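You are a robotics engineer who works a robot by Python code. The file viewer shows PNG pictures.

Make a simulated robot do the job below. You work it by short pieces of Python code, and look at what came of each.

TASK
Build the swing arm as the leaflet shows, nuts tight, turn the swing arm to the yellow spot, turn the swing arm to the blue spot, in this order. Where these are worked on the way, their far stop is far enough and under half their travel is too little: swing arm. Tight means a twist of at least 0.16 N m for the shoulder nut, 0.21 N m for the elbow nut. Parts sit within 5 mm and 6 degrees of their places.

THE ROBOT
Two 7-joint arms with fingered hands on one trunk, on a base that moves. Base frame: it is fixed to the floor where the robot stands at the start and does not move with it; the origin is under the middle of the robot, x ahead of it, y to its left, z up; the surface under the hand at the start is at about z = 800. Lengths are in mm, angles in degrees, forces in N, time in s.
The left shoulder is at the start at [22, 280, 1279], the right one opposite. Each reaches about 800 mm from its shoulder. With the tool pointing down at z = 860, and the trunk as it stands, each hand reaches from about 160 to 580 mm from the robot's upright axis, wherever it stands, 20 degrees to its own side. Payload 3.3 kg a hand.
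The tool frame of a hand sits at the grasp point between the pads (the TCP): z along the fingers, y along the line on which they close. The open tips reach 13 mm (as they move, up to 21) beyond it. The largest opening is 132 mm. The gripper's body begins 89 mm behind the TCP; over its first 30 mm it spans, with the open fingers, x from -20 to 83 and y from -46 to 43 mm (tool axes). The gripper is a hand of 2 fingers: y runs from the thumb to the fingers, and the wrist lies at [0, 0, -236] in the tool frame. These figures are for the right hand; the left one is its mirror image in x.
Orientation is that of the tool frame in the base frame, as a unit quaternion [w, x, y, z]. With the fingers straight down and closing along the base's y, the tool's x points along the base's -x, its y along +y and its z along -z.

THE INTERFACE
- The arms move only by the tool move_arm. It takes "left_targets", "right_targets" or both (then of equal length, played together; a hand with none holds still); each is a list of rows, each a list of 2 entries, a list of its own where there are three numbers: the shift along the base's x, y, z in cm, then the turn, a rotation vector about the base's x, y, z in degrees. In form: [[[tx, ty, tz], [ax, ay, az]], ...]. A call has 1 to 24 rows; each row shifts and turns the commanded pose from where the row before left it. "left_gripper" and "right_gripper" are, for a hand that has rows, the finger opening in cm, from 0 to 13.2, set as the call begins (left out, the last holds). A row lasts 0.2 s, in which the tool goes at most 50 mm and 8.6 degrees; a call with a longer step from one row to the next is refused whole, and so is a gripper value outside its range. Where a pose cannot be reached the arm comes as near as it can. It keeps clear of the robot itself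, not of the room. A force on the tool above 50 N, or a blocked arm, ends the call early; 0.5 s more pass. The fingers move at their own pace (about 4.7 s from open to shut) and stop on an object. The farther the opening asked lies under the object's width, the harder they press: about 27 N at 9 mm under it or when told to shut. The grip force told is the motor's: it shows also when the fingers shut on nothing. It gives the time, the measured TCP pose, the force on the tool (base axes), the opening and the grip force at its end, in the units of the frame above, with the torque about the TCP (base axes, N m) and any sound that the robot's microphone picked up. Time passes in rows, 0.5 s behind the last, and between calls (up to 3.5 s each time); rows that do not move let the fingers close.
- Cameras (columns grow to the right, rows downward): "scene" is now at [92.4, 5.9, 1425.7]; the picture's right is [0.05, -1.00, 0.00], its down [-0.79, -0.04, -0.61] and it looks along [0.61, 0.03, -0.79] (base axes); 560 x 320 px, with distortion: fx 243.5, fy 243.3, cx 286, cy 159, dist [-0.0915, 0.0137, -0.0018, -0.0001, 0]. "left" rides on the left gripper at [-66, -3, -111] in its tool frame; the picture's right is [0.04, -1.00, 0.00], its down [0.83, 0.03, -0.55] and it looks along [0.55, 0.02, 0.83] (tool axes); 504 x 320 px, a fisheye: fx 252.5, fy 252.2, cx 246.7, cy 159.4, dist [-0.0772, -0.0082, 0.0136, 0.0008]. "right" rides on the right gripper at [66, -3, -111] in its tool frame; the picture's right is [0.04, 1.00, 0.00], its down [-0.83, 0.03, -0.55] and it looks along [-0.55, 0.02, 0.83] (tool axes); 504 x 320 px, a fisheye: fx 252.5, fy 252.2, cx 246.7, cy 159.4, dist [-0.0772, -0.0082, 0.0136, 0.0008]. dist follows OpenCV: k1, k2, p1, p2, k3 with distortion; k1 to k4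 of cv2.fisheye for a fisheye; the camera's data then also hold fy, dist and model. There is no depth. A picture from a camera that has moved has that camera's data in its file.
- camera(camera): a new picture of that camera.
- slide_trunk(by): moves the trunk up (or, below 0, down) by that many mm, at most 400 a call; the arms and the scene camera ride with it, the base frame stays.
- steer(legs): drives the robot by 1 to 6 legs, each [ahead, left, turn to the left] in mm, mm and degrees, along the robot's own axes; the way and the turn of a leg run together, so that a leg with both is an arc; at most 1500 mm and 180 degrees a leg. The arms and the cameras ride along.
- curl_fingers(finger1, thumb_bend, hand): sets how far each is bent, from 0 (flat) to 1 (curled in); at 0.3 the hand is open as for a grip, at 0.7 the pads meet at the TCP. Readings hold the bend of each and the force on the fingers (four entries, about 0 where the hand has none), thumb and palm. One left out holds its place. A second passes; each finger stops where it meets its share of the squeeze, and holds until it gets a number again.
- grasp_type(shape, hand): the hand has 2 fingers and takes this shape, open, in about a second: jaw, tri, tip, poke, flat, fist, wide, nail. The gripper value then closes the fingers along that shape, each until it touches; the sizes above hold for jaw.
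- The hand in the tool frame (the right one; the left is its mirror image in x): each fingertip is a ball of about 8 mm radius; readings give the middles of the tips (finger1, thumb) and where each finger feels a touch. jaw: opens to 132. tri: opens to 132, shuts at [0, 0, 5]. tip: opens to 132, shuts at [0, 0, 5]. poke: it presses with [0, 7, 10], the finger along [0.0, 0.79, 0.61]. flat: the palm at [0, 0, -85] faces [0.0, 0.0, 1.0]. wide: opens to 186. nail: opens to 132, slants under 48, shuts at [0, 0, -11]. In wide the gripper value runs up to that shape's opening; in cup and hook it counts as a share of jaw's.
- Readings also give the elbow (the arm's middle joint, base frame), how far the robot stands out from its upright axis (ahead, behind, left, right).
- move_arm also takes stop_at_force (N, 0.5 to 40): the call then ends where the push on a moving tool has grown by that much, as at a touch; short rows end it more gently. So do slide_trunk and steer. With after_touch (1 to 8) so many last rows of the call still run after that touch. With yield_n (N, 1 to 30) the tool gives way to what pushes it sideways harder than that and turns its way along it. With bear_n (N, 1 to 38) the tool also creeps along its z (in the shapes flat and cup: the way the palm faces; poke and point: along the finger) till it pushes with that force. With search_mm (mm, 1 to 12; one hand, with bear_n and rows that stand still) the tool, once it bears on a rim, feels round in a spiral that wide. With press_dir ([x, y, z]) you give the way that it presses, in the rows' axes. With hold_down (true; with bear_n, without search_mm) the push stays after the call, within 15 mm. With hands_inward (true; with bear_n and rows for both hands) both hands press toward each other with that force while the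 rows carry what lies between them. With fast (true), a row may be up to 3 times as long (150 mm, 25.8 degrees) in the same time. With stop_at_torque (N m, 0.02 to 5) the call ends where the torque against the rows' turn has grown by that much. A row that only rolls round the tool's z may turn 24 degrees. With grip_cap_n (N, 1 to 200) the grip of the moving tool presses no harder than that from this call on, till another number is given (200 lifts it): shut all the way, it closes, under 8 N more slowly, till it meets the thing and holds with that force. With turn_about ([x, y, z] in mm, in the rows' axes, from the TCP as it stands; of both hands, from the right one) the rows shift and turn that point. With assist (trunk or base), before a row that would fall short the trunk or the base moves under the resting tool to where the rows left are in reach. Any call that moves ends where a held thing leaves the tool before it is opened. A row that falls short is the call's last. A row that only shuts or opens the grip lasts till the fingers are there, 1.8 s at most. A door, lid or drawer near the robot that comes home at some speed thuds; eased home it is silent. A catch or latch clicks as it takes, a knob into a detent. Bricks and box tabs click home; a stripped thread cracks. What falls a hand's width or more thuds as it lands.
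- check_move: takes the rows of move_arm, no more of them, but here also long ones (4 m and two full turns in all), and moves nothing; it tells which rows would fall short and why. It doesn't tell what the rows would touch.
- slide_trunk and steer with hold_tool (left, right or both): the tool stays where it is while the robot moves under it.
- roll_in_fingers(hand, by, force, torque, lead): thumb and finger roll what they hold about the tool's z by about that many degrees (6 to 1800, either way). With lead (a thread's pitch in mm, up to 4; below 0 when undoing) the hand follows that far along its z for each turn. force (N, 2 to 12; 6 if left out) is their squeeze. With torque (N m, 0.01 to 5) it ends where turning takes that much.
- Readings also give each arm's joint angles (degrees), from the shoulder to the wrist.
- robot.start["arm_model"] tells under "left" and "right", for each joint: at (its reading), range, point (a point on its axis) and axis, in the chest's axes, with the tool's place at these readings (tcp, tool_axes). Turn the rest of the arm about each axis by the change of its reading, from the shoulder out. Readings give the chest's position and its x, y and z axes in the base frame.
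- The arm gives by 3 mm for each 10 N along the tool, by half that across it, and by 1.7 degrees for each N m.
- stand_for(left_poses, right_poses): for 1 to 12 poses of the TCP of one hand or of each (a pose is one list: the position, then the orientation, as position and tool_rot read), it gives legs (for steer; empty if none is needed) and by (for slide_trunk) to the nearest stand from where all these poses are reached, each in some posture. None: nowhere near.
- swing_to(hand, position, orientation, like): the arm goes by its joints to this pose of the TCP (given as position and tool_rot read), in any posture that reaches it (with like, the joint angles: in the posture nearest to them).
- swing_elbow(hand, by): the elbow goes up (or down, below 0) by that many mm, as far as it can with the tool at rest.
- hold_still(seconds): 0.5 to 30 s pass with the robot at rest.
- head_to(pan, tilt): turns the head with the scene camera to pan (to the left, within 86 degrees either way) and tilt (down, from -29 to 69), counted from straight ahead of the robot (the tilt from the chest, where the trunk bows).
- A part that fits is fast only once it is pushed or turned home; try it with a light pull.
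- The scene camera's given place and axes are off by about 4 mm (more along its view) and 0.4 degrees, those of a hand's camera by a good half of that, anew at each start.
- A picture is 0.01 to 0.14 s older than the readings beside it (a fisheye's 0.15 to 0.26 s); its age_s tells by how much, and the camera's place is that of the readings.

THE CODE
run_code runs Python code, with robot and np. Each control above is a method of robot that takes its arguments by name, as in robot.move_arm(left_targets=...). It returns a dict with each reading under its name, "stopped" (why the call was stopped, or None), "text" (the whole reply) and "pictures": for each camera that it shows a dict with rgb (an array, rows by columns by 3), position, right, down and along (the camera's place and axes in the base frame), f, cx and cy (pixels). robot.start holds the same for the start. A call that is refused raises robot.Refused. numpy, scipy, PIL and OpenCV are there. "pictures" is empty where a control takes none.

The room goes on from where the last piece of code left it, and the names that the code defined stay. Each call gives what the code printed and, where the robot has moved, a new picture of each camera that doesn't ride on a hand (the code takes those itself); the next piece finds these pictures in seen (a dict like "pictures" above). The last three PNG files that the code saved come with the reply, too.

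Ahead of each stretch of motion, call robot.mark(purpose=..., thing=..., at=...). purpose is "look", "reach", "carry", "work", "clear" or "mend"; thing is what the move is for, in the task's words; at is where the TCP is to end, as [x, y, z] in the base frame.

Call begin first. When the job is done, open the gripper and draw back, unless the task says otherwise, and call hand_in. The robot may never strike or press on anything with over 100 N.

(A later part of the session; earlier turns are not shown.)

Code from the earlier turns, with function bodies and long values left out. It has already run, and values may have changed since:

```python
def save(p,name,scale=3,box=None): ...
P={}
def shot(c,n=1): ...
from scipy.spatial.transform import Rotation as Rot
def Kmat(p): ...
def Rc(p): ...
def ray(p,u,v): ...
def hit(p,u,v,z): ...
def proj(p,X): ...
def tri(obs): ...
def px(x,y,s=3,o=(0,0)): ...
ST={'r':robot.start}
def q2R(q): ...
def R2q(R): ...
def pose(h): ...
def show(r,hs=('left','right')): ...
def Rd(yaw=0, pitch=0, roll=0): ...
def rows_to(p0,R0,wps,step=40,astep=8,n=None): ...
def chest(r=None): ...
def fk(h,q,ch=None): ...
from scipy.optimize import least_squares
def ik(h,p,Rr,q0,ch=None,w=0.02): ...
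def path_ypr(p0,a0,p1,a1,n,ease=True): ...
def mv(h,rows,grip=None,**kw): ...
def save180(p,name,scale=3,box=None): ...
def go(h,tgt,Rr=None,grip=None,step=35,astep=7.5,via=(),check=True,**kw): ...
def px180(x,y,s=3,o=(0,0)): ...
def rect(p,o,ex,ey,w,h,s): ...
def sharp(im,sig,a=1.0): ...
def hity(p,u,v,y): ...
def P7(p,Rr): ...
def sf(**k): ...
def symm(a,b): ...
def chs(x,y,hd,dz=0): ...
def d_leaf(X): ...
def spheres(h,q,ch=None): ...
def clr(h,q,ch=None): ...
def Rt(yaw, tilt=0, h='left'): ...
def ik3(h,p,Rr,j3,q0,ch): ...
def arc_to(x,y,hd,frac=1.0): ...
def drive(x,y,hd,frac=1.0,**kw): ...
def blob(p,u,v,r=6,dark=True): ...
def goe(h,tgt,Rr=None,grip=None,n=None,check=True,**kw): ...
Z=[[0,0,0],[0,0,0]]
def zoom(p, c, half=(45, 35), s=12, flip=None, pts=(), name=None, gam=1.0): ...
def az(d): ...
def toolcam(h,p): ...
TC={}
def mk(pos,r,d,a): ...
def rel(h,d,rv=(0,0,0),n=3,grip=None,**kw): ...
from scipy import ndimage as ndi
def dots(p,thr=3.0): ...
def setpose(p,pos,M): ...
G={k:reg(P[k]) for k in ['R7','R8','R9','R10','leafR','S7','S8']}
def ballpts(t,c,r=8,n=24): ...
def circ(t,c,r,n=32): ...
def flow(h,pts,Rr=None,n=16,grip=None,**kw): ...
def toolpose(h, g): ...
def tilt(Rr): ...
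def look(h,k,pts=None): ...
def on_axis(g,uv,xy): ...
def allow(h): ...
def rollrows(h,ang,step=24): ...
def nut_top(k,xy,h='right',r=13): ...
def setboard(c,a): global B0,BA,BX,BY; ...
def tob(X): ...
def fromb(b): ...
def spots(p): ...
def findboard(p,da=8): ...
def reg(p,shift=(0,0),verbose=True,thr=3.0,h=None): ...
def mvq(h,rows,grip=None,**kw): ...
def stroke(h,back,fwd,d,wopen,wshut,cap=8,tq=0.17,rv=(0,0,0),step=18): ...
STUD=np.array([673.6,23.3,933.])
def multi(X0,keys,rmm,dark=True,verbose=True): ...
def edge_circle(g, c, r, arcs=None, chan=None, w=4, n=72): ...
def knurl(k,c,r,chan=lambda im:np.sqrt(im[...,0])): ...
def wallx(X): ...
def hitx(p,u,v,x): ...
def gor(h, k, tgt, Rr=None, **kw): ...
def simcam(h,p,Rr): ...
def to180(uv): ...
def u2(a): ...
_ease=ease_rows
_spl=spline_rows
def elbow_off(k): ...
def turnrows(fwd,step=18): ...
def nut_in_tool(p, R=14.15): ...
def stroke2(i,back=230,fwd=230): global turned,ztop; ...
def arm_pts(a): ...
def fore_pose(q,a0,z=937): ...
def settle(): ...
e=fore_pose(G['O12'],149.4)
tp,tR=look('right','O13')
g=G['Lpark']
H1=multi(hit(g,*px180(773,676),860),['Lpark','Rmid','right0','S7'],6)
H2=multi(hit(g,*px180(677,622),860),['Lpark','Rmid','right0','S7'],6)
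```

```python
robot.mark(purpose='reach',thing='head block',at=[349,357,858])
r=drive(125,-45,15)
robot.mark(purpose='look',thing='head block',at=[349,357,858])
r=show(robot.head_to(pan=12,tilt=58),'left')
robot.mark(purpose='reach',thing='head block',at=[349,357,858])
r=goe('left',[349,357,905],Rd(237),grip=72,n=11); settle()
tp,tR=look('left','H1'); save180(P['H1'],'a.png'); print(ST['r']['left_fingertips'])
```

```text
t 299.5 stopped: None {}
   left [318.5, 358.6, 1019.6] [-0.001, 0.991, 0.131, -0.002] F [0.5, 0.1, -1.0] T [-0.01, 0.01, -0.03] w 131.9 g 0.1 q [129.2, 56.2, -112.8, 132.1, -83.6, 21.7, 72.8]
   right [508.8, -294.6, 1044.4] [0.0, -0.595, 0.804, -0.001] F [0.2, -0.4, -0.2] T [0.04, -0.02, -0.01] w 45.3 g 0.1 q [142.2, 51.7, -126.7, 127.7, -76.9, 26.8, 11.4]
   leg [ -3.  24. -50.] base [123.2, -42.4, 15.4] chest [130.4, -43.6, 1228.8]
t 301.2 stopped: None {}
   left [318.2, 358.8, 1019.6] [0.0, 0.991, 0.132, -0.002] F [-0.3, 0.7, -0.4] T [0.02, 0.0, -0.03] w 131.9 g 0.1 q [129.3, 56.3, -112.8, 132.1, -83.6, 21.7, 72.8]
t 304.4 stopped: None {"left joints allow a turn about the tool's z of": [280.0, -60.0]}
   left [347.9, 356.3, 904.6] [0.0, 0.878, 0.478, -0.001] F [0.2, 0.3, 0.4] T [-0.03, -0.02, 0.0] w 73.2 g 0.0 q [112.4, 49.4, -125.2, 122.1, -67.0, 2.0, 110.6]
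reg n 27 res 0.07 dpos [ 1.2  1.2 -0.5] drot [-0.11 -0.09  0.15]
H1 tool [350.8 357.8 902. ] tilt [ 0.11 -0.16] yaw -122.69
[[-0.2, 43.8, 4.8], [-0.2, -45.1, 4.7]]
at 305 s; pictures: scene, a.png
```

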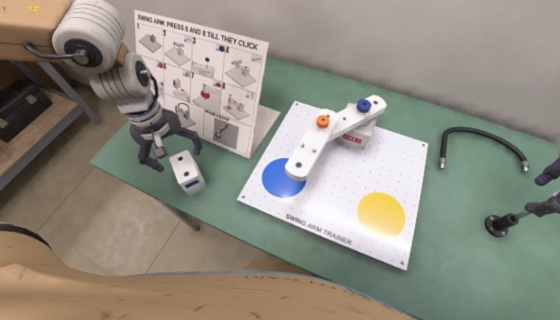

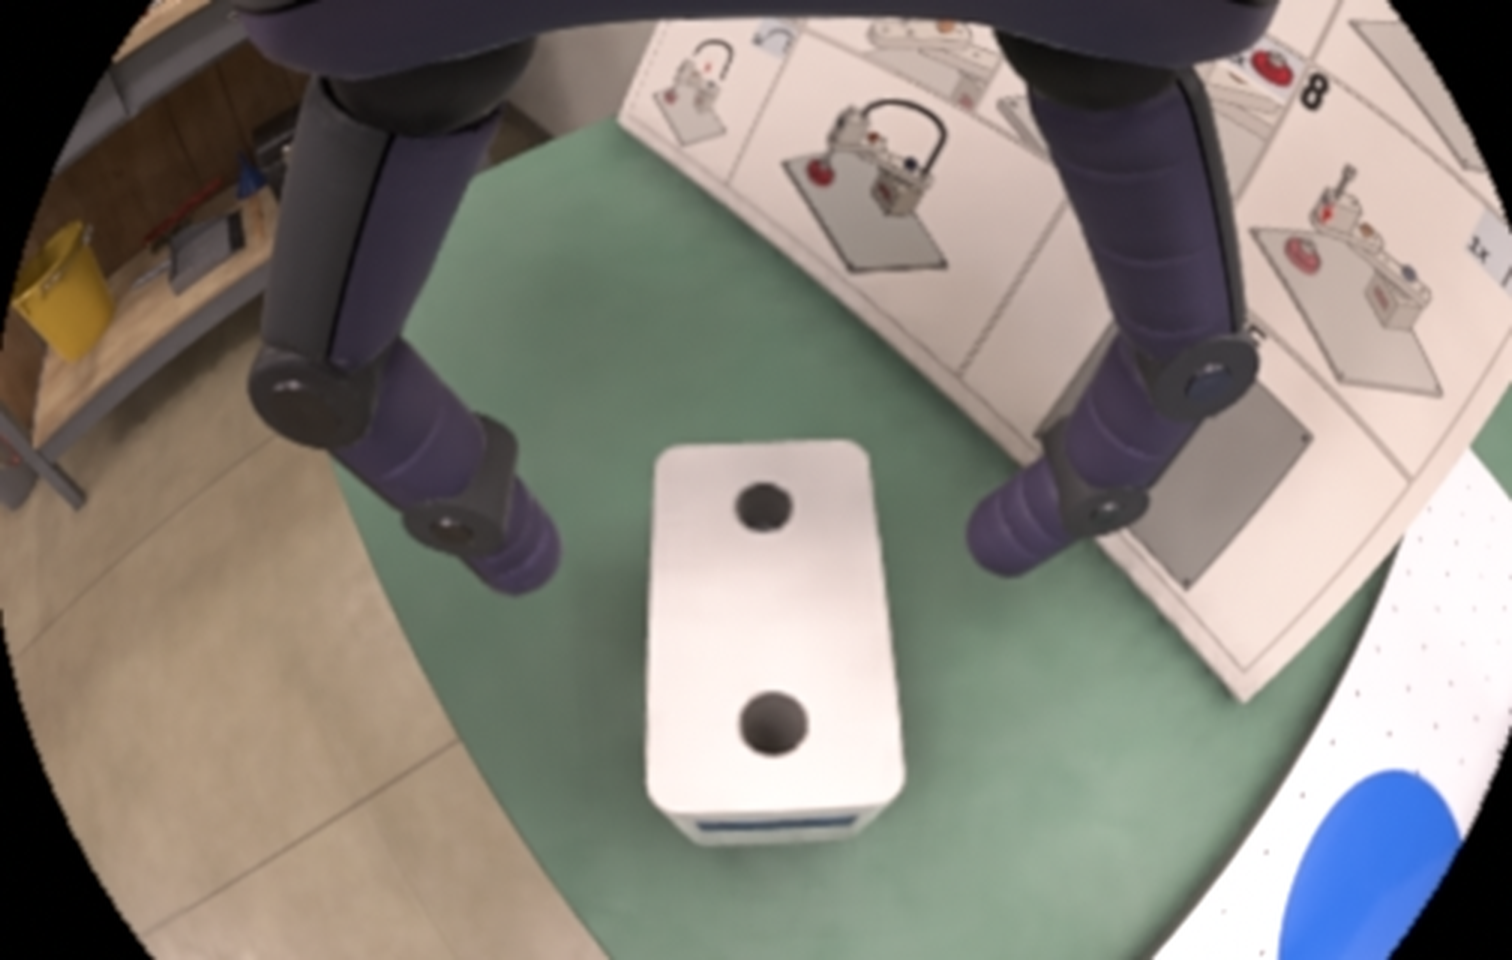

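```python
def calib(h,p,ft):
    t=toolcam(h,p); im=p['rgb'].astype(float); ch=(im[...,1]-im[...,2])/(im.sum(2)+10); obs=[]
    for f in ft:
        c=proj(t,f)[0]; b=ballpts(t,f,8,48); mid=proj(t,[0,0,25])[0]; dirn=(mid-c)/np.linalg.norm(mid-c)
        for e in b:
            u=(e-c)/np.linalg.norm(e-c)
            if u@dirn<0.1: continue
            s=np.linspace(-6,6,61); uv=e+s[:,None]*u; v=ndi.map_coordinates(ch,[uv[:,1],uv[:,0]],order=1); obs.append((f,uv[np.gradient(ndi.gaussian_filter1d(v,3)).argmax()]))
    def res(x): return [np.linalg.norm(np.cross(np.array(f)-t['position']-[x[0],x[1],0],ray(t,*uv)))-x[2] for f,uv in obs]
    return least_squares(res,[0,0,8],loss='soft_l1',f_scale=.3).x
print(calib('left',P['H1'],[[0,44.2,5],[0,-44.9,4.9]]),calib('right',P['N1'],[[0,33.8,5],[0,-34,5]]))
x=calib('left',P['H1'],[[0,44.2,5],[0,-44.9,4.9]]); TC['left']['position']=TC['left']['position']+[x[0],x[1],0]
q=G['H1']; tp,tR=toolpose('left',q); print(tp)
a=hit(q,*blob(q,*px180(774,723),16),870.5); b=hit(q,*blob(q,*px180(764,507),14),870.5); print(a,b,az(a-b),np.linalg.norm(a-b))
print([hit(q,*px180(*c),870.5).round(1) for c in [(647,640),(893,635),(763,442),(778,811)]])
```

```text
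[1.632 1.126 7.536] [ 0.117 -0.23   6.918]
[349.001 357.075 901.993]
[335.161 335.087 870.5  ] [361.916 376.799 870.5  ] -122.67663189500198 49.5550671828676
[array([324.2, 364.1, 870.5]), array([366. , 336.3, 870.5]), array([372. , 391.5, 870.5]), array([325.8, 320. , 870.5])]
at 305 s; pictures: none, as the robot has not moved
```

```python
gp=a+(b-a)*34/49.55; gp[2]=860
r=gor('left','H1',gp,Rd(237.3),grip=64,n=4); settle()
tp,tR=look('left','H2'); print(tR.inv().apply(gp-tp))
r=mv('left',[Z]*7,grip=30); print(r['left_fingertips'],r.get('left_touch'))
tp,tR=look('left','H3'); save180(P['H3'],'a.png')
```

```text
t 306.2 stopped: None {"left joints allow a turn about the tool's z of": [280.0, -70.0]}
   left [354.4, 364.5, 861.9] [-0.001, 0.878, 0.479, -0.001] F [0.7, -0.1, 0.2] T [0.01, -0.03, 0.01] w 63.7 g 0.0 q [102.1, 49.5, -122.1, 115.8, -65.5, -3.6, 105.4]
reg n 12 res 0.06 dpos [ 1.   1.4 -0.1] drot [-0.23  0.01  0.16]
H2 tool [354.6 364.  861.1] tilt [-0.02 -0.3 ] yaw -122.78
[-0.826 -0.712  1.118]
t 308.8 stopped: None {'left_mean force': [-0.09, 0.15, -0.07], 'left_touch': [[0.0, 26.1, 5.4], [-0.4, -24.2, 4.4]], 'right_mean force': [-0.1, -0.05, 0.06], "left joints allow a turn about the tool's z of": [280.0, -70.0]}
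   left [354.3, 364.5, 862.0] [0.0, 0.878, 0.479, -0.001] F [0.2, 0.0, 0.0] T [0.0, 0.01, -0.03] w 45.1 g 26.8 q [102.1, 49.6, -122.2, 116.0, -65.5, -3.6, 105.4]
[[0.1, 29.9, 5.2], [0.3, -29.6, 4.0]] [[0.0, 26.1, 5.4], [-0.4, -24.2, 4.4]]
reg n 12 res 0.06 dpos [ 1.1  1.6 -0.3] drot [-0.3  -0.02  0.15]
H3 tool [354.6 364.1 860.7] tilt [ 0.01 -0.36] yaw -122.78
at 309 s; pictures: scene, a.png
```

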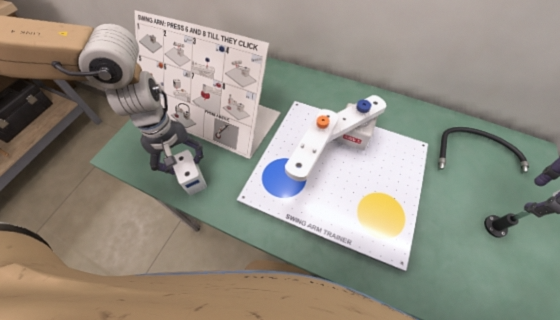

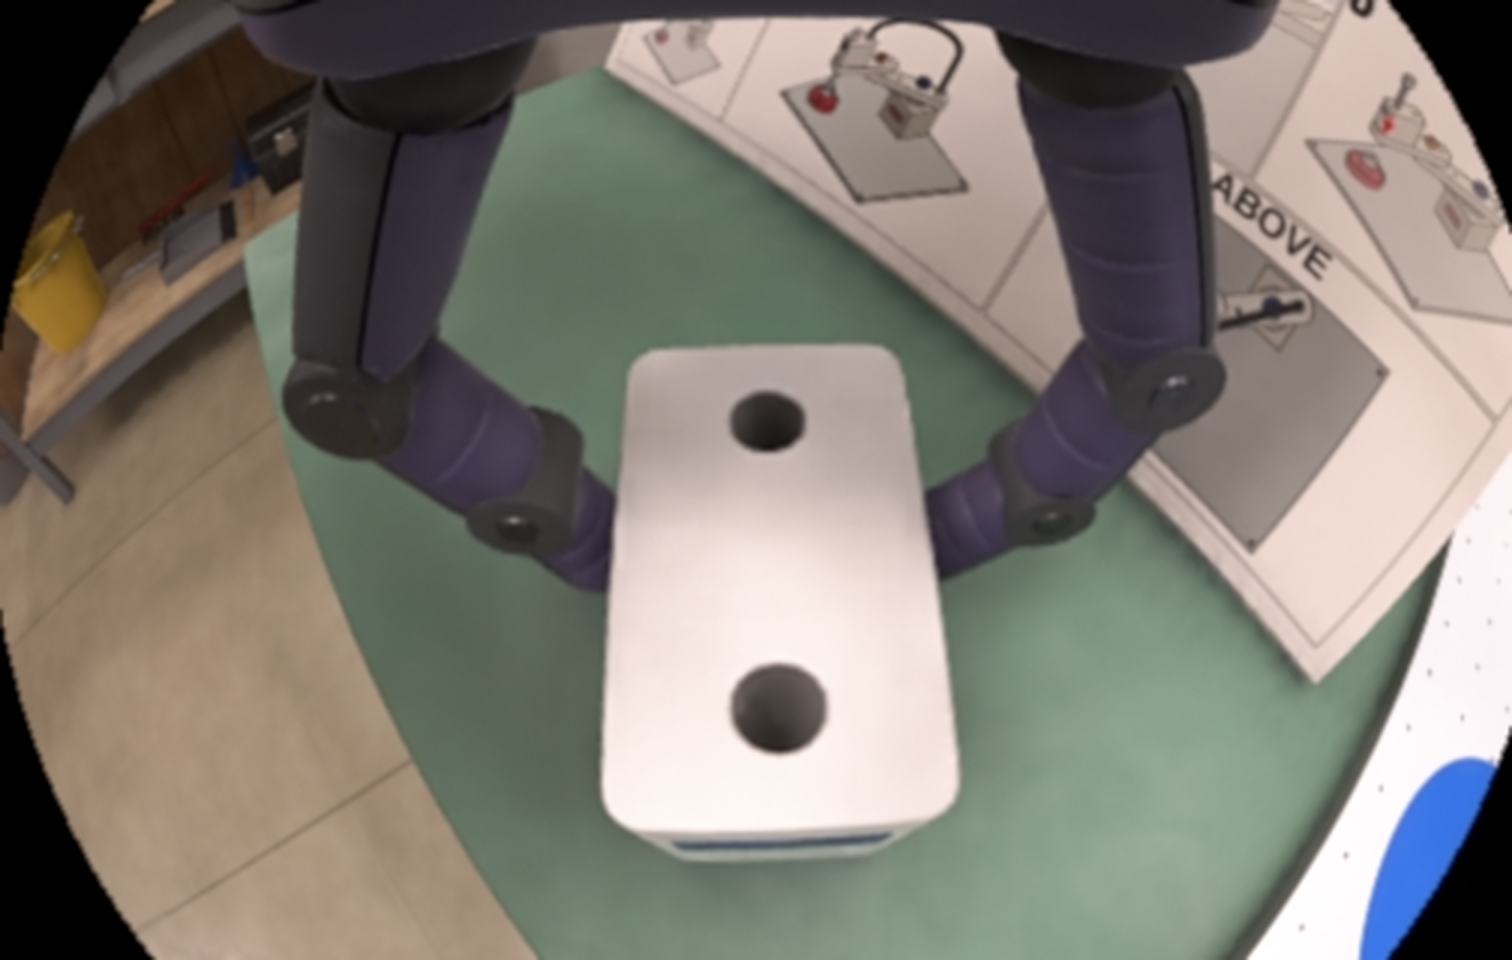

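```python
robot.mark(purpose='carry',thing='head block',at=[474,92,995])
r=flow('left',[[356,352,915],[405,265,1005],[470,165,1018]],Rd(179.2),n=15); settle()
tp,tR=look('left','H4'); save180(P['H4'],'a.png')
def edges(g,X,T,w=3.0,chan=None):
    im=g['rgb'].astype(float); im=(im/255)**2.2; im=im.mean(2) if chan is None else chan(im)
    uv=proj(g,X); tt=proj(g,X+T*.5)-uv; tt/=np.linalg.norm(tt,axis=1)[:,None]; nn=np.c_[-tt[:,1],tt[:,0]]; s=np.linspace(-w,w,int(w*20)+1); out=[]; st=[]
    for a,n_ in zip(uv,nn):
        pts=a+s[:,None]*n_; v=ndi.map_coordinates(im,[pts[:,1],pts[:,0]],order=1); d=abs(np.gradient(ndi.gaussian_filter1d(v,5))); i=d.argmax(); out.append(pts[i]); st.append(d[i]*10)
    return np.array(out),nn,np.array(st)
def m_circle(c,r,n=24,a0=0,a1=360):
    th=np.radians(np.linspace(a0,a1,n,endpoint=False)); return np.array(c)+r*np.c_[np.cos(th),np.sin(th),0*th],np.c_[-np.sin(th),np.cos(th),0*th]
def m_line(a,b,n=12):
    a,b=np.array(a,float),np.array(b,float); return np.linspace(a,b,n),np.tile((b-a)/np.linalg.norm(b-a),(n,1))
def cat(*ms): return np.vstack([m[0] for m in ms]),np.vstack([m[1] for m in ms])
def fitmodel(g,fn,x0,ws=(3,2,1.5),prior=None,chan=None):
    x=np.array(x0,float)
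    for w in ws:
        X,T=fn(x); e,nn,st=edges(g,X,T,w,chan)
        f=lambda y:np.r_[((proj(g,fn(y)[0])-e)*nn).sum(1),[] if prior is None else (y-np.array(x0))*np.array(prior)]
        s=least_squares(f,x,loss='cauchy',f_scale=.25); x=s.x
    return x,float(np.median(abs(s.fun)))
# block frame: origin at the top of the rod hole, +x to the label end
def m_block(d):
    r1,r2,L,hw,xb,xf,xf2=d
    return cat(m_circle([0,0,0],r1),m_circle([-L,0,0],r2),m_line([8,hw,0],[-20,hw,0]),m_line([8,-hw,0],[-20,-hw,0]),m_line([-45,hw,0],[-60,hw,0],6),m_line([-45,-hw,0],[-60,-hw,0],6),m_line([xb,-16,0],[xb,16,0]),m_line([xf2,-16,-70],[xf2,16,-70]))
def place(m,p,rv,yaw):
    Rm=Rot.from_rotvec(np.radians([rv[0],rv[1],0]))*Rot.from_euler('z',yaw,degrees=True); return np.array(p)+Rm.apply(m[0]),Rm.apply(m[1])
for k in ['H1','H2']:
    x,res=fitmodel(G[k],lambda x:place(m_block([*x[3:8],17.7,x[8]]),[x[0],x[1],870.5],(0,0),x[2]),[335.2,335.1,-122.7,6.5,6.2,49.6,25,-67.3,17.7]); print(k,x,res)
BD=[*x[3:8],17.7,x[8]]
def blockpose(k,guess_t=(-34,.9,-12.5)):
    g=G[k]; tp,tR=toolpose('left',g); x0=[*(tp+tR.apply(guess_t)),0,0,az(-tR.apply([1,0,0]))]
    x,res=fitmodel(g,lambda x:place(m_block(BD),x[:3],x[3:5],x[5]),x0,ws=(5,3,2,1.5))
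    Rm=Rot.from_rotvec(np.radians([x[3],x[4],0]))*Rot.from_euler('z',x[5],degrees=True)
    print(k,'block',x.round(2),round(res,2),'in tool',tR.inv().apply(x[:3]-tp).round(2),'tilt in tool',np.degrees((tR.inv()*Rm).apply([0,0,1])[:2]).round(2)); return x[:3],Rm
blockpose('H2',(-35,-.7,-9.5)); blockpose('H3'); blockpose('H4')
```

```text
t 312.8 stopped: None {'left_touch': [[-0.2, 26.1, 5.4], [0.5, -24.4, 4.4]], "left joints allow a turn about the tool's z of": [260.0, -100.0]}
   left [469.6, 165.4, 1019.1] [-0.002, 1.0, -0.009, 0.0] F [-0.2, -0.2, -0.4] T [-0.01, -0.01, 0.01] w 45.1 g 27.0 q [121.5, 7.1, -112.6, 94.6, -69.3, 28.4, 70.3]
reg n 30 res 0.05 dpos [ 2.9 -0.  -1.7] drot [-0.08 -0.01  0.22]
H4 tool [ 470.7  164.3 1017.1] tilt [0.04 0.09] yaw 179.14
H1 [ 335.279  335.159 -122.584    6.861    6.609   49.45    24.529  -67.023   17.552] 0.09689308095327898
H2 [ 335.15   335.951 -122.664    6.896    6.647   49.559   24.551  -66.907   17.962] 0.0970316747333349
H2 block [ 335.14  335.95  870.49   -0.03   -0.08 -122.67] 0.1 in tool [-34.16  -1.1   -9.22] tilt in tool [-0.28  0.07]
H3 block [ 336.31  334.94  870.47    0.51   -0.38 -123.16] 0.1 in tool [-34.46   0.42  -9.56] tilt in tool [-0.93  0.17]
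H4 block [ 436.16  164.42 1026.83   -0.03   -1.06  178.77] 0.11 in tool [-34.55   0.4   -9.79] tilt in tool [-1.02 -0.11]
at 313 s; pictures: scene, a.png
```

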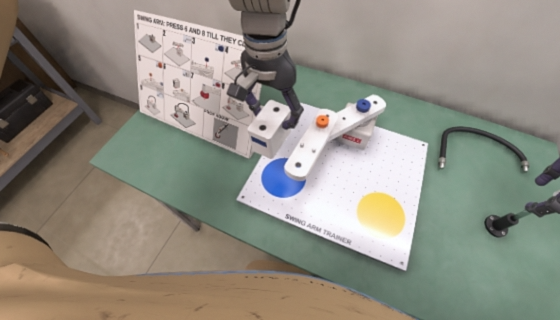

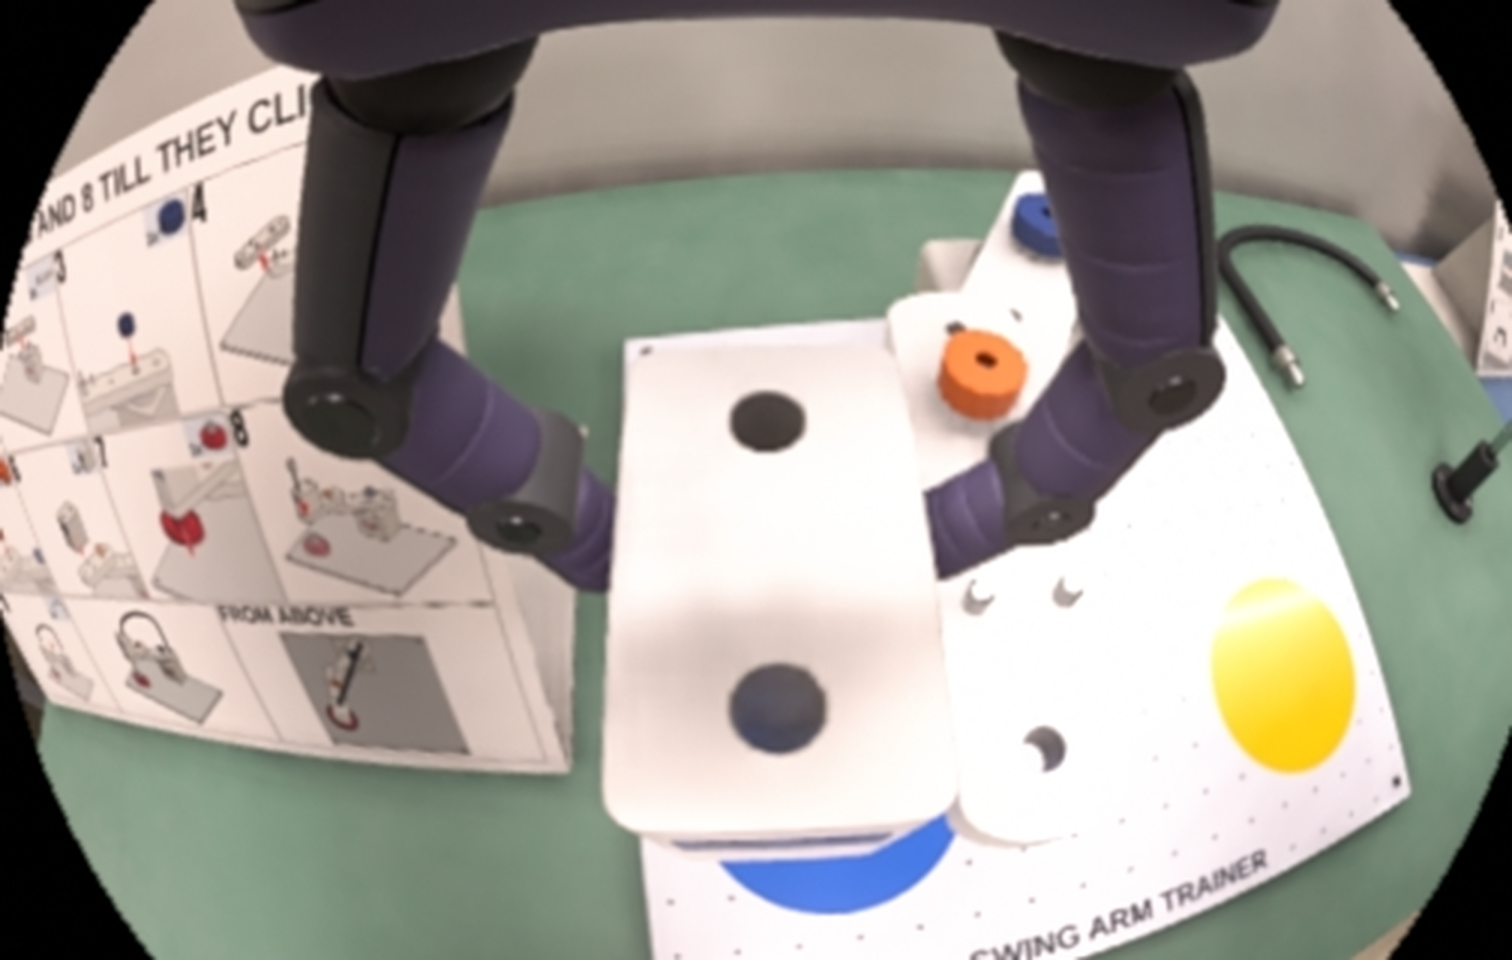

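```python
G['H4']=q=reg(P['H4'],thr=1.5)
n=hit(q,*blob(q,*px180(986,359),6),955.5)
x,res=fitmodel(q,lambda x:m_circle([x[0],x[1],937],x[2],24,-190,20),[*hit(q,*px180(1043,748),937)[:2],6.6]); rh=np.array([x[0],x[1],937]); print(x,res,n,az(rh-n),np.linalg.norm((rh-n)[:2]))
q2=G['O13']; n2=hit(q2,*px180(755.5,601),955.5); p2=hit(q2,*px180(842,683),937); print(n2,p2,az(n2-p2),az(n2-STUD),tri([(q,*blob(q,*px180(986,359),6)),(q2,*px180(755.5,601))]))
f=u2(179.0); l=u2(269.0)
za=zoom(q,px180(1025,670),(35,42),11,name='a.png',gam=2,pts=np.r_[circ(q,rh,6.6,20),circ(q,rh-44.5*f+14*l,4,12),circ(q,rh-44.5*f-14*l,4,12),circ(q,rh-44.5*f+14*l+[0,0,8],4,12),circ(q,rh-44.5*f-14*l+[0,0,8],4,12)])
zoom(P['F6'],px180(820,360),(40,20),14,name='b.png')
```

```text
reg n 35 res 0.05 dpos [ 3.3 -0.  -1.6] drot [-0.07  0.07  0.23]
[442.846  91.686   6.69 ] 0.09689017589903173 [564.12   89.229 955.5  ] 178.8395792168515 121.29884929253367
[562.022  89.991 955.5  ] [594.497  89.074 937.   ] 178.38332488751837 149.1331488457313 (array([562.6,  89.7, 957. ]), [array([-0.2, -0.1]), array([-0.3,  0.1])])
at 313 s; pictures: a.png, b.png
```

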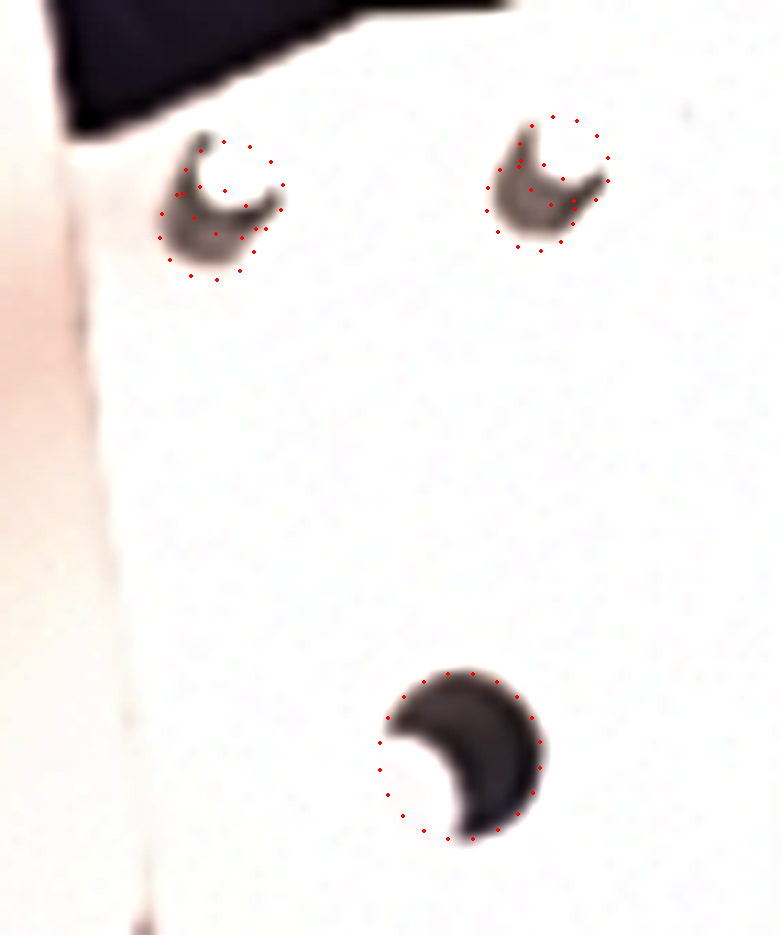

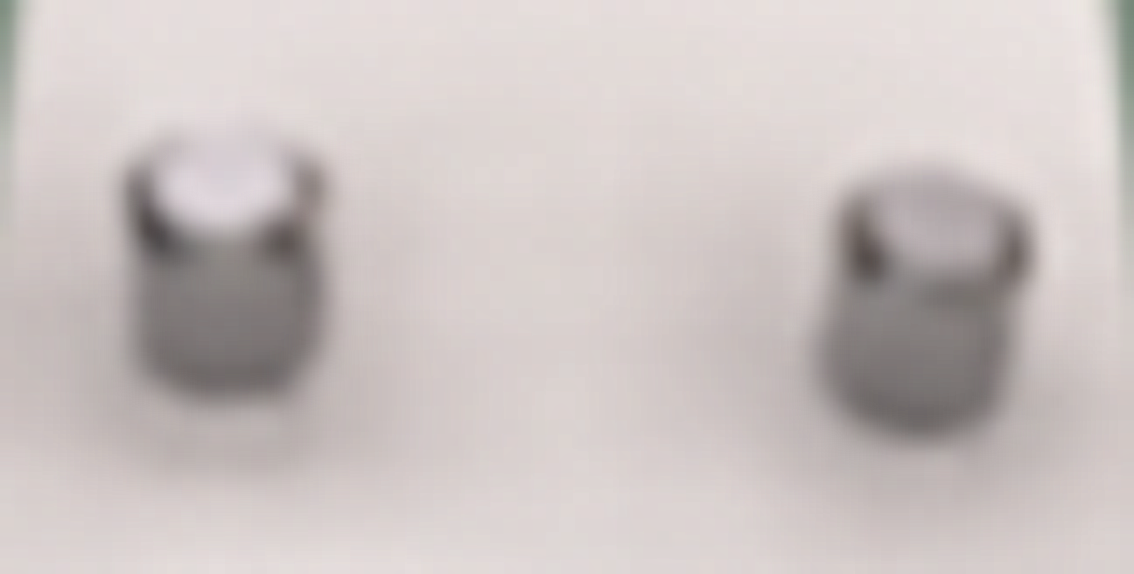

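```python
RH=np.array([442.7,91.7,937]); FH=178.8
def block_to(k,top,yaw,**kw):
    bp,bR=blockpose(k,(-34.5,.4,-9.7)); tp,tR=toolpose('left',G[k]); dR=Rot.from_euler('z',yaw,degrees=True)*bR.inv()
    return gor('left',k,np.array(top)+dR.apply(tp-bp),dR*tR,**kw)
r=block_to('H4',RH+[0,0,82.5],FH,n=7); settle()
P['H5']=shot('left',6); G['H5']=q=reg(P['H5'],thr=1.5); bp,bR=blockpose('H5',(-34.5,.4,-9.7)); print('bottom of rod hole',bp+bR.apply([0,0,-70]))
save180(q,'a.png'); P['SH']=shot('scene',5); G['SH']=reg(P['SH']); zoom(P['SH'],proj(G['SH'],[470,92,960])[0],(35,35),12,name='b.png')
```

```text
H4 block [ 436.44  164.43 1026.86   -0.     -0.98  178.79] 0.12 in tool [-34.55   0.4   -9.79] tilt in tool [-1.02 -0.08]
t 315.2 stopped: None {'left_touch': [[-0.3, 26.0, 4.0], [-0.1, -24.2, 3.8]], "left joints allow a turn about the tool's z of": [160.0, -100.0]}
   left [475.3, 92.4, 1011.4] [-0.002, 1.0, -0.008, -0.005] F [0.0, 0.5, -0.5] T [0.0, -0.04, -0.04] w 45.1 g 26.6 q [119.3, -5.4, -109.8, 85.1, -70.1, 30.3, 74.5]
reg n 58 res 0.07 dpos [ 3.7 -0.3 -0.3] drot [-0.01 -0.05  0.22]
H5 block [ 441.06   91.11 1019.85   -0.03   -0.51  178.78] 0.13 in tool [-34.49   0.39  -9.61] tilt in tool [-0.97 -0.06]
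bottom of rod hole [441.679  91.074 949.855]
reg n 82 res 0.1 dpos [0.4 1.3 2.5] drot [ 0.54  0.11 -0.  ]
at 316 s; pictures: scene, a.png, b.png
```

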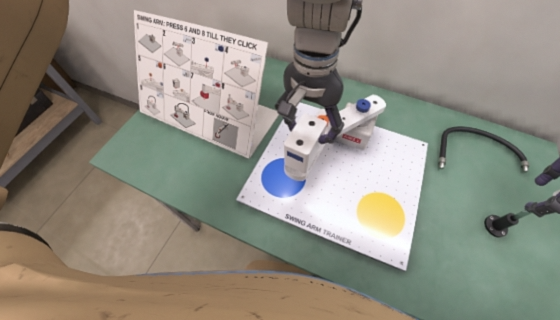

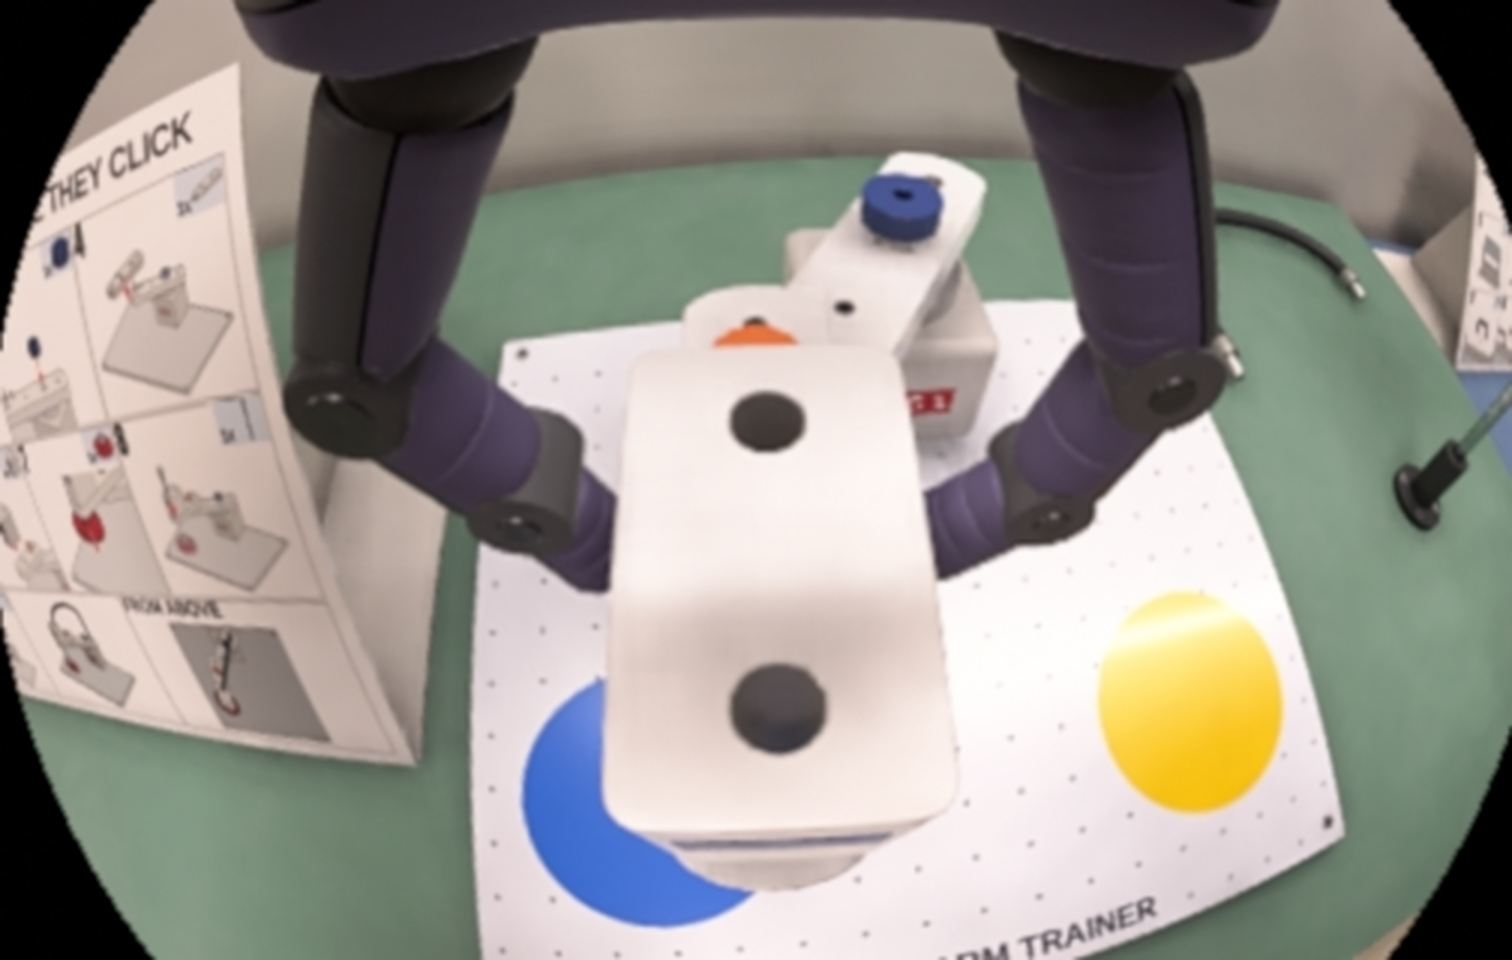

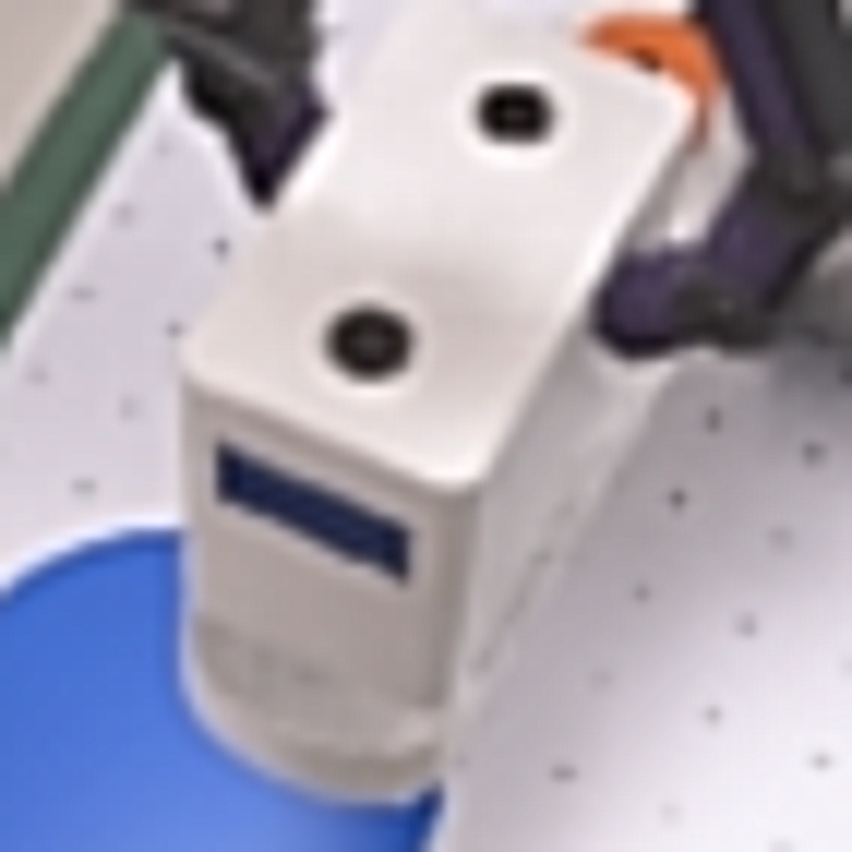

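```python
e,nn,st=edges(q,*m_line(RH+26.3*u2(FH)+[0,-3,-.5],RH+26.3*u2(FH)+[0,3,-.5],5),3); tip=np.mean([hit(q,u,v,936.5) for u,v in e],0); print(tip,tip-26.2*u2(FH),'pin hole y',hit(q,*px180(755,321),937),(RH-152*u2(FH)))
d=RH-(bp+bR.apply([0,0,-70])); print(d)
r=mv('left',[[[d[0]/10+.03,d[1]/10,-.05],[0,.3,0]],Z]+[[[0,0,-.1],[0,0,0]]]*16,stop_at_force=5)
settle(); P['H6']=shot('left',6); G['H6']=q=reg(P['H6'],thr=1.5); bp,bR=blockpose('H6',(-34.5,.4,-9.7)); print('bottom of rod hole',bp+bR.apply([0,0,-70]),'at pins',bp+bR.apply([-44.5,0,-70]))
save180(q,'a.png',2)
```

```text
[416.263  92.252 936.5  ] [442.457  91.703 936.5  ] pin hole y [598.325  88.93  937.   ] [594.667  88.517 937.   ]
[  1.021   0.626 -12.855]
t 319.1 stopped: stopped in row 15 (left hand): the force on the tool changed by as much as was asked; the commanded pose now lies on the row's line, as far along as the tool got {'left_touch': [[0.5, 25.3, 5.2], [0.1, -23.0, 4.3]], "left joints allow a turn about the tool's z of": [160.0, -100.0], 'stopped in row 15 (left hand)': "the force on the tool changed by as much as was asked; the commanded pose now lies on the row's line, as far along as the tool got"}
   left [475.2, 92.2, 1000.1] [0.0, 1.0, -0.009, -0.009] F [0.6, -0.9, 1.1] T [-0.02, -0.05, -0.03] w 45.1 g 26.7 q [117.9, -5.5, -110.5, 84.6, -69.6, 29.6, 74.0]
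reg n 60 res 0.08 dpos [ 3.7 -1.  -0.2] drot [-0.08  0.07  0.22]
H6 block [ 442.33   92.15 1010.5     0.12   -0.07  178.77] 0.12 in tool [-34.52   0.43  -9.66] tilt in tool [-1.13  0.25]
bottom of rod hole [442.415  92.29  940.499] at pins [486.905  91.335 940.553]
at 320 s; pictures: scene, a.png
```

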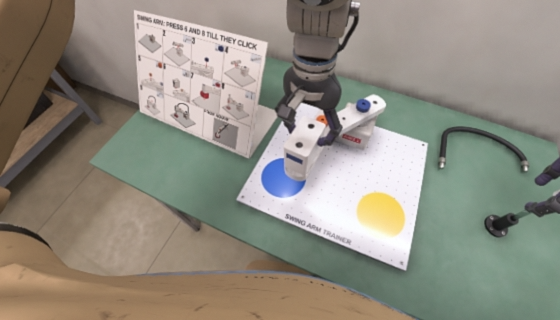

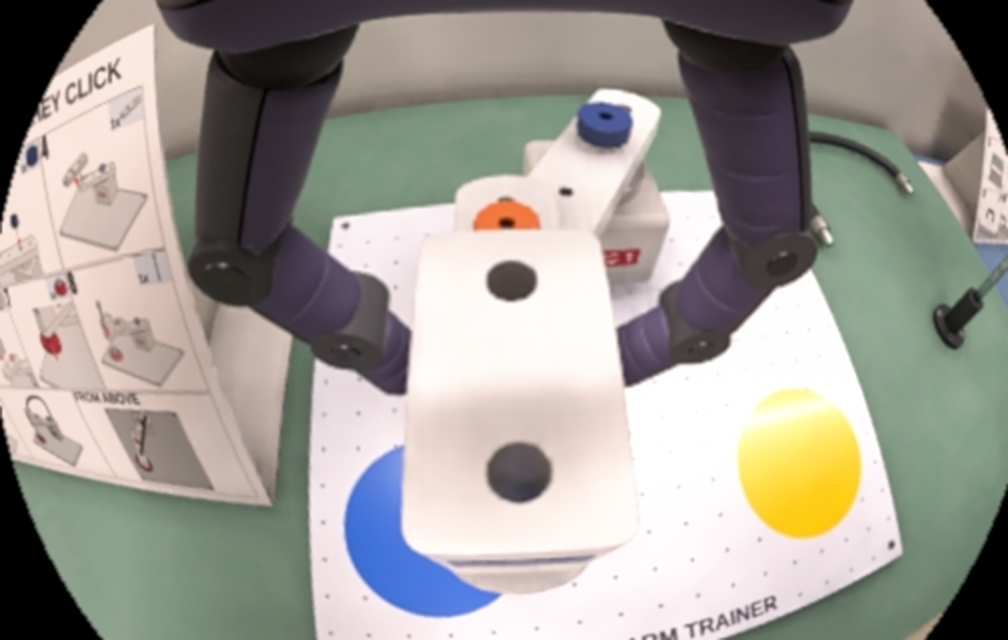

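```python
robot.mark(purpose='work',thing='head block',at=[475,92,996])
r=mv('left',[[[0,0,-.1],[0,0,0]]]*14,stop_at_force=28)
P['H7']=shot('left',6); G['H7']=q=reg(P['H7'],thr=1.5); bp,bR=blockpose('H7',(-34.5,.4,-10.5)); print('bottom of rod hole',bp+bR.apply([0,0,-70]),'at pins',bp+bR.apply([-44.5,0,-70]))
save180(q,'a.png',2)
```

```text
t 323.2 stopped: stopped in row 14 (left hand): the force on the tool changed by as much as was asked; the commanded pose now lies on the row's line, as far along as the tool got {'left_touch': [[0.2, 26.5, 3.7], [-0.1, -23.5, 4.3]], "left joints allow a turn about the tool's z of": [150.0, -100.0], 'heard': 'snap', 'stopped in row 14 (left hand)': "the force on the tool changed by as much as was asked; the commanded pose now lies on the row's line, as far along as the tool got"}
   left [476.3, 91.9, 999.4] [-0.001, 1.0, -0.01, -0.009] F [-2.2, 1.7, 5.8] T [0.06, -0.05, -0.04] w 45.7 g 27.2 q [117.5, -5.7, -110.6, 83.9, -69.9, 29.5, 73.5]
reg n 62 res 0.07 dpos [ 4.2 -0.4 -0.3] drot [-0.08  0.25  0.23]
H7 block [ 442.58   93.08 1009.12   -0.42   -0.19  178.46] 0.13 in tool [-34.96   0.23 -10.26] tilt in tool [-1.49 -0.38]
bottom of rod hole [442.811  92.571 939.121] at pins [487.295  91.379 939.274]
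at 323 s; pictures: scene, a.png
```

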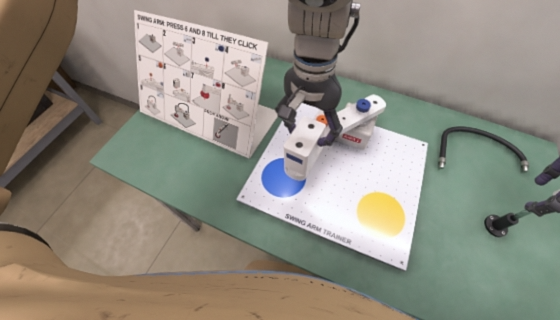

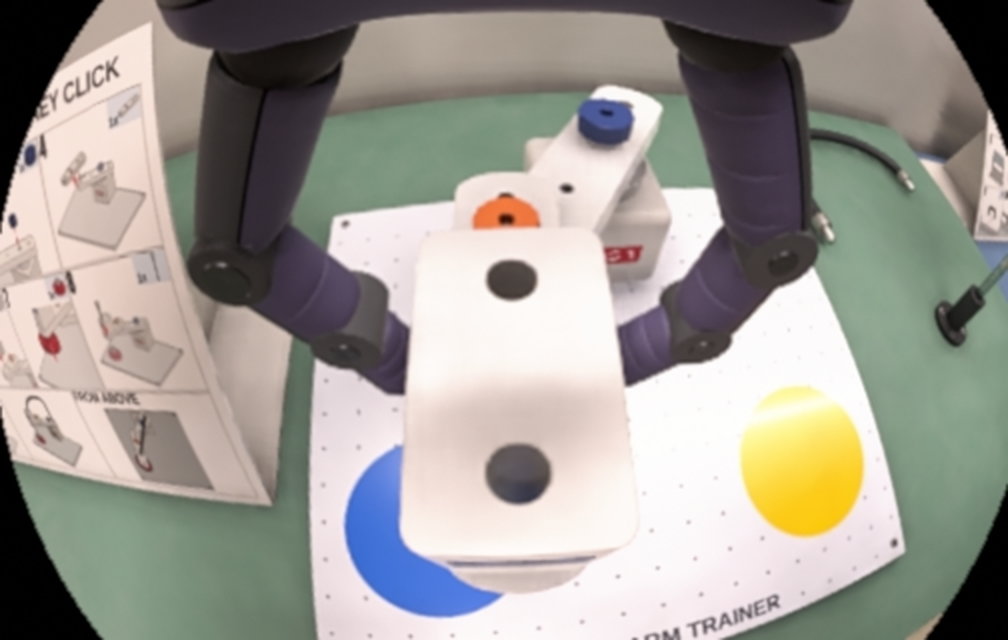

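```python
r=mv('left',[[[-.01,.01,.1],[0,0,0]]]*4+[Z]*3)
P['H8']=shot('left',6); G['H8']=q=reg(P['H8'],thr=1.5); bp,bR=blockpose('H8',(-34.5,.4,-10.2))
```

```text
t 324.6 stopped: None {'left_mean force': [-0.18, 0.23, -2.97], 'left_touch': [[0.3, 25.5, 4.4], [-0.2, -23.7, 4.4]], 'right_mean force': [-0.12, 0.02, -0.13], "left joints allow a turn about the tool's z of": [160.0, -100.0]}
   left [476.3, 92.4, 1001.8] [-0.001, 1.0, -0.01, -0.01] F [-0.7, -0.7, -3.1] T [0.0, 0.01, -0.01] w 45.8 g 27.5 q [117.7, -5.8, -110.3, 84.0, -70.1, 29.7, 73.6]
reg n 59 res 0.08 dpos [ 3.9 -1.1 -0.3] drot [-0.12 -0.01  0.21]
H8 block [ 442.82   92.25 1010.5    -0.19    0.03  178.69] 0.11 in tool [-34.58   0.34  -9.7 ] tilt in tool [-1.14 -0.18]
at 325 s; pictures: scene
```

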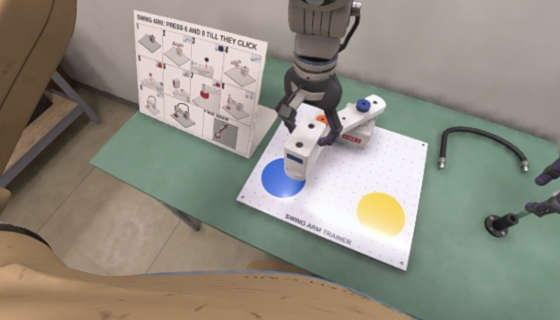

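```python
P['HR']=shot('right',8); G['HR']=reg(P['HR']); g=G['HR']
def blockpts(g,top,yaw,H=70):
    m=cat(*[m_line([17.7,s*25,z],[-67.3,s*25,z],4) for s in (1,) for z in (0,-H)]); return proj(g,place(m,top,(0,0),yaw)[0])
zoom(g,proj(g,[480,70,945])[0],(45,30),14,name='a.png')
P['SH2']=shot('scene',8); G['SH2']=reg(P['SH2']); zoom(P['SH2'],proj(G['SH2'],[470,92,960])[0],(35,35),12,name='b.png')
q=G['H8']; print('nut hole',[on_axis(G[k],blob(G[k],*proj(G[k],[562,89.8,956])[0],5),[562,89.8]).round(1) for k in ['H6','H7','H8']])
```

```text
reg n 75 res 0.16 dpos [ 0.3 -1.6 -1.3] drot [0.23 0.21 0.18]
reg n 83 res 0.11 dpos [0.4 1.4 2.6] drot [0.53 0.11 0.  ]
nut hole [array([562. ,  89.6, 958. ]), array([562. ,  90.4, 958.3]), array([562. ,  90.1, 959.1])]
at 325 s; pictures: a.png, b.png
```

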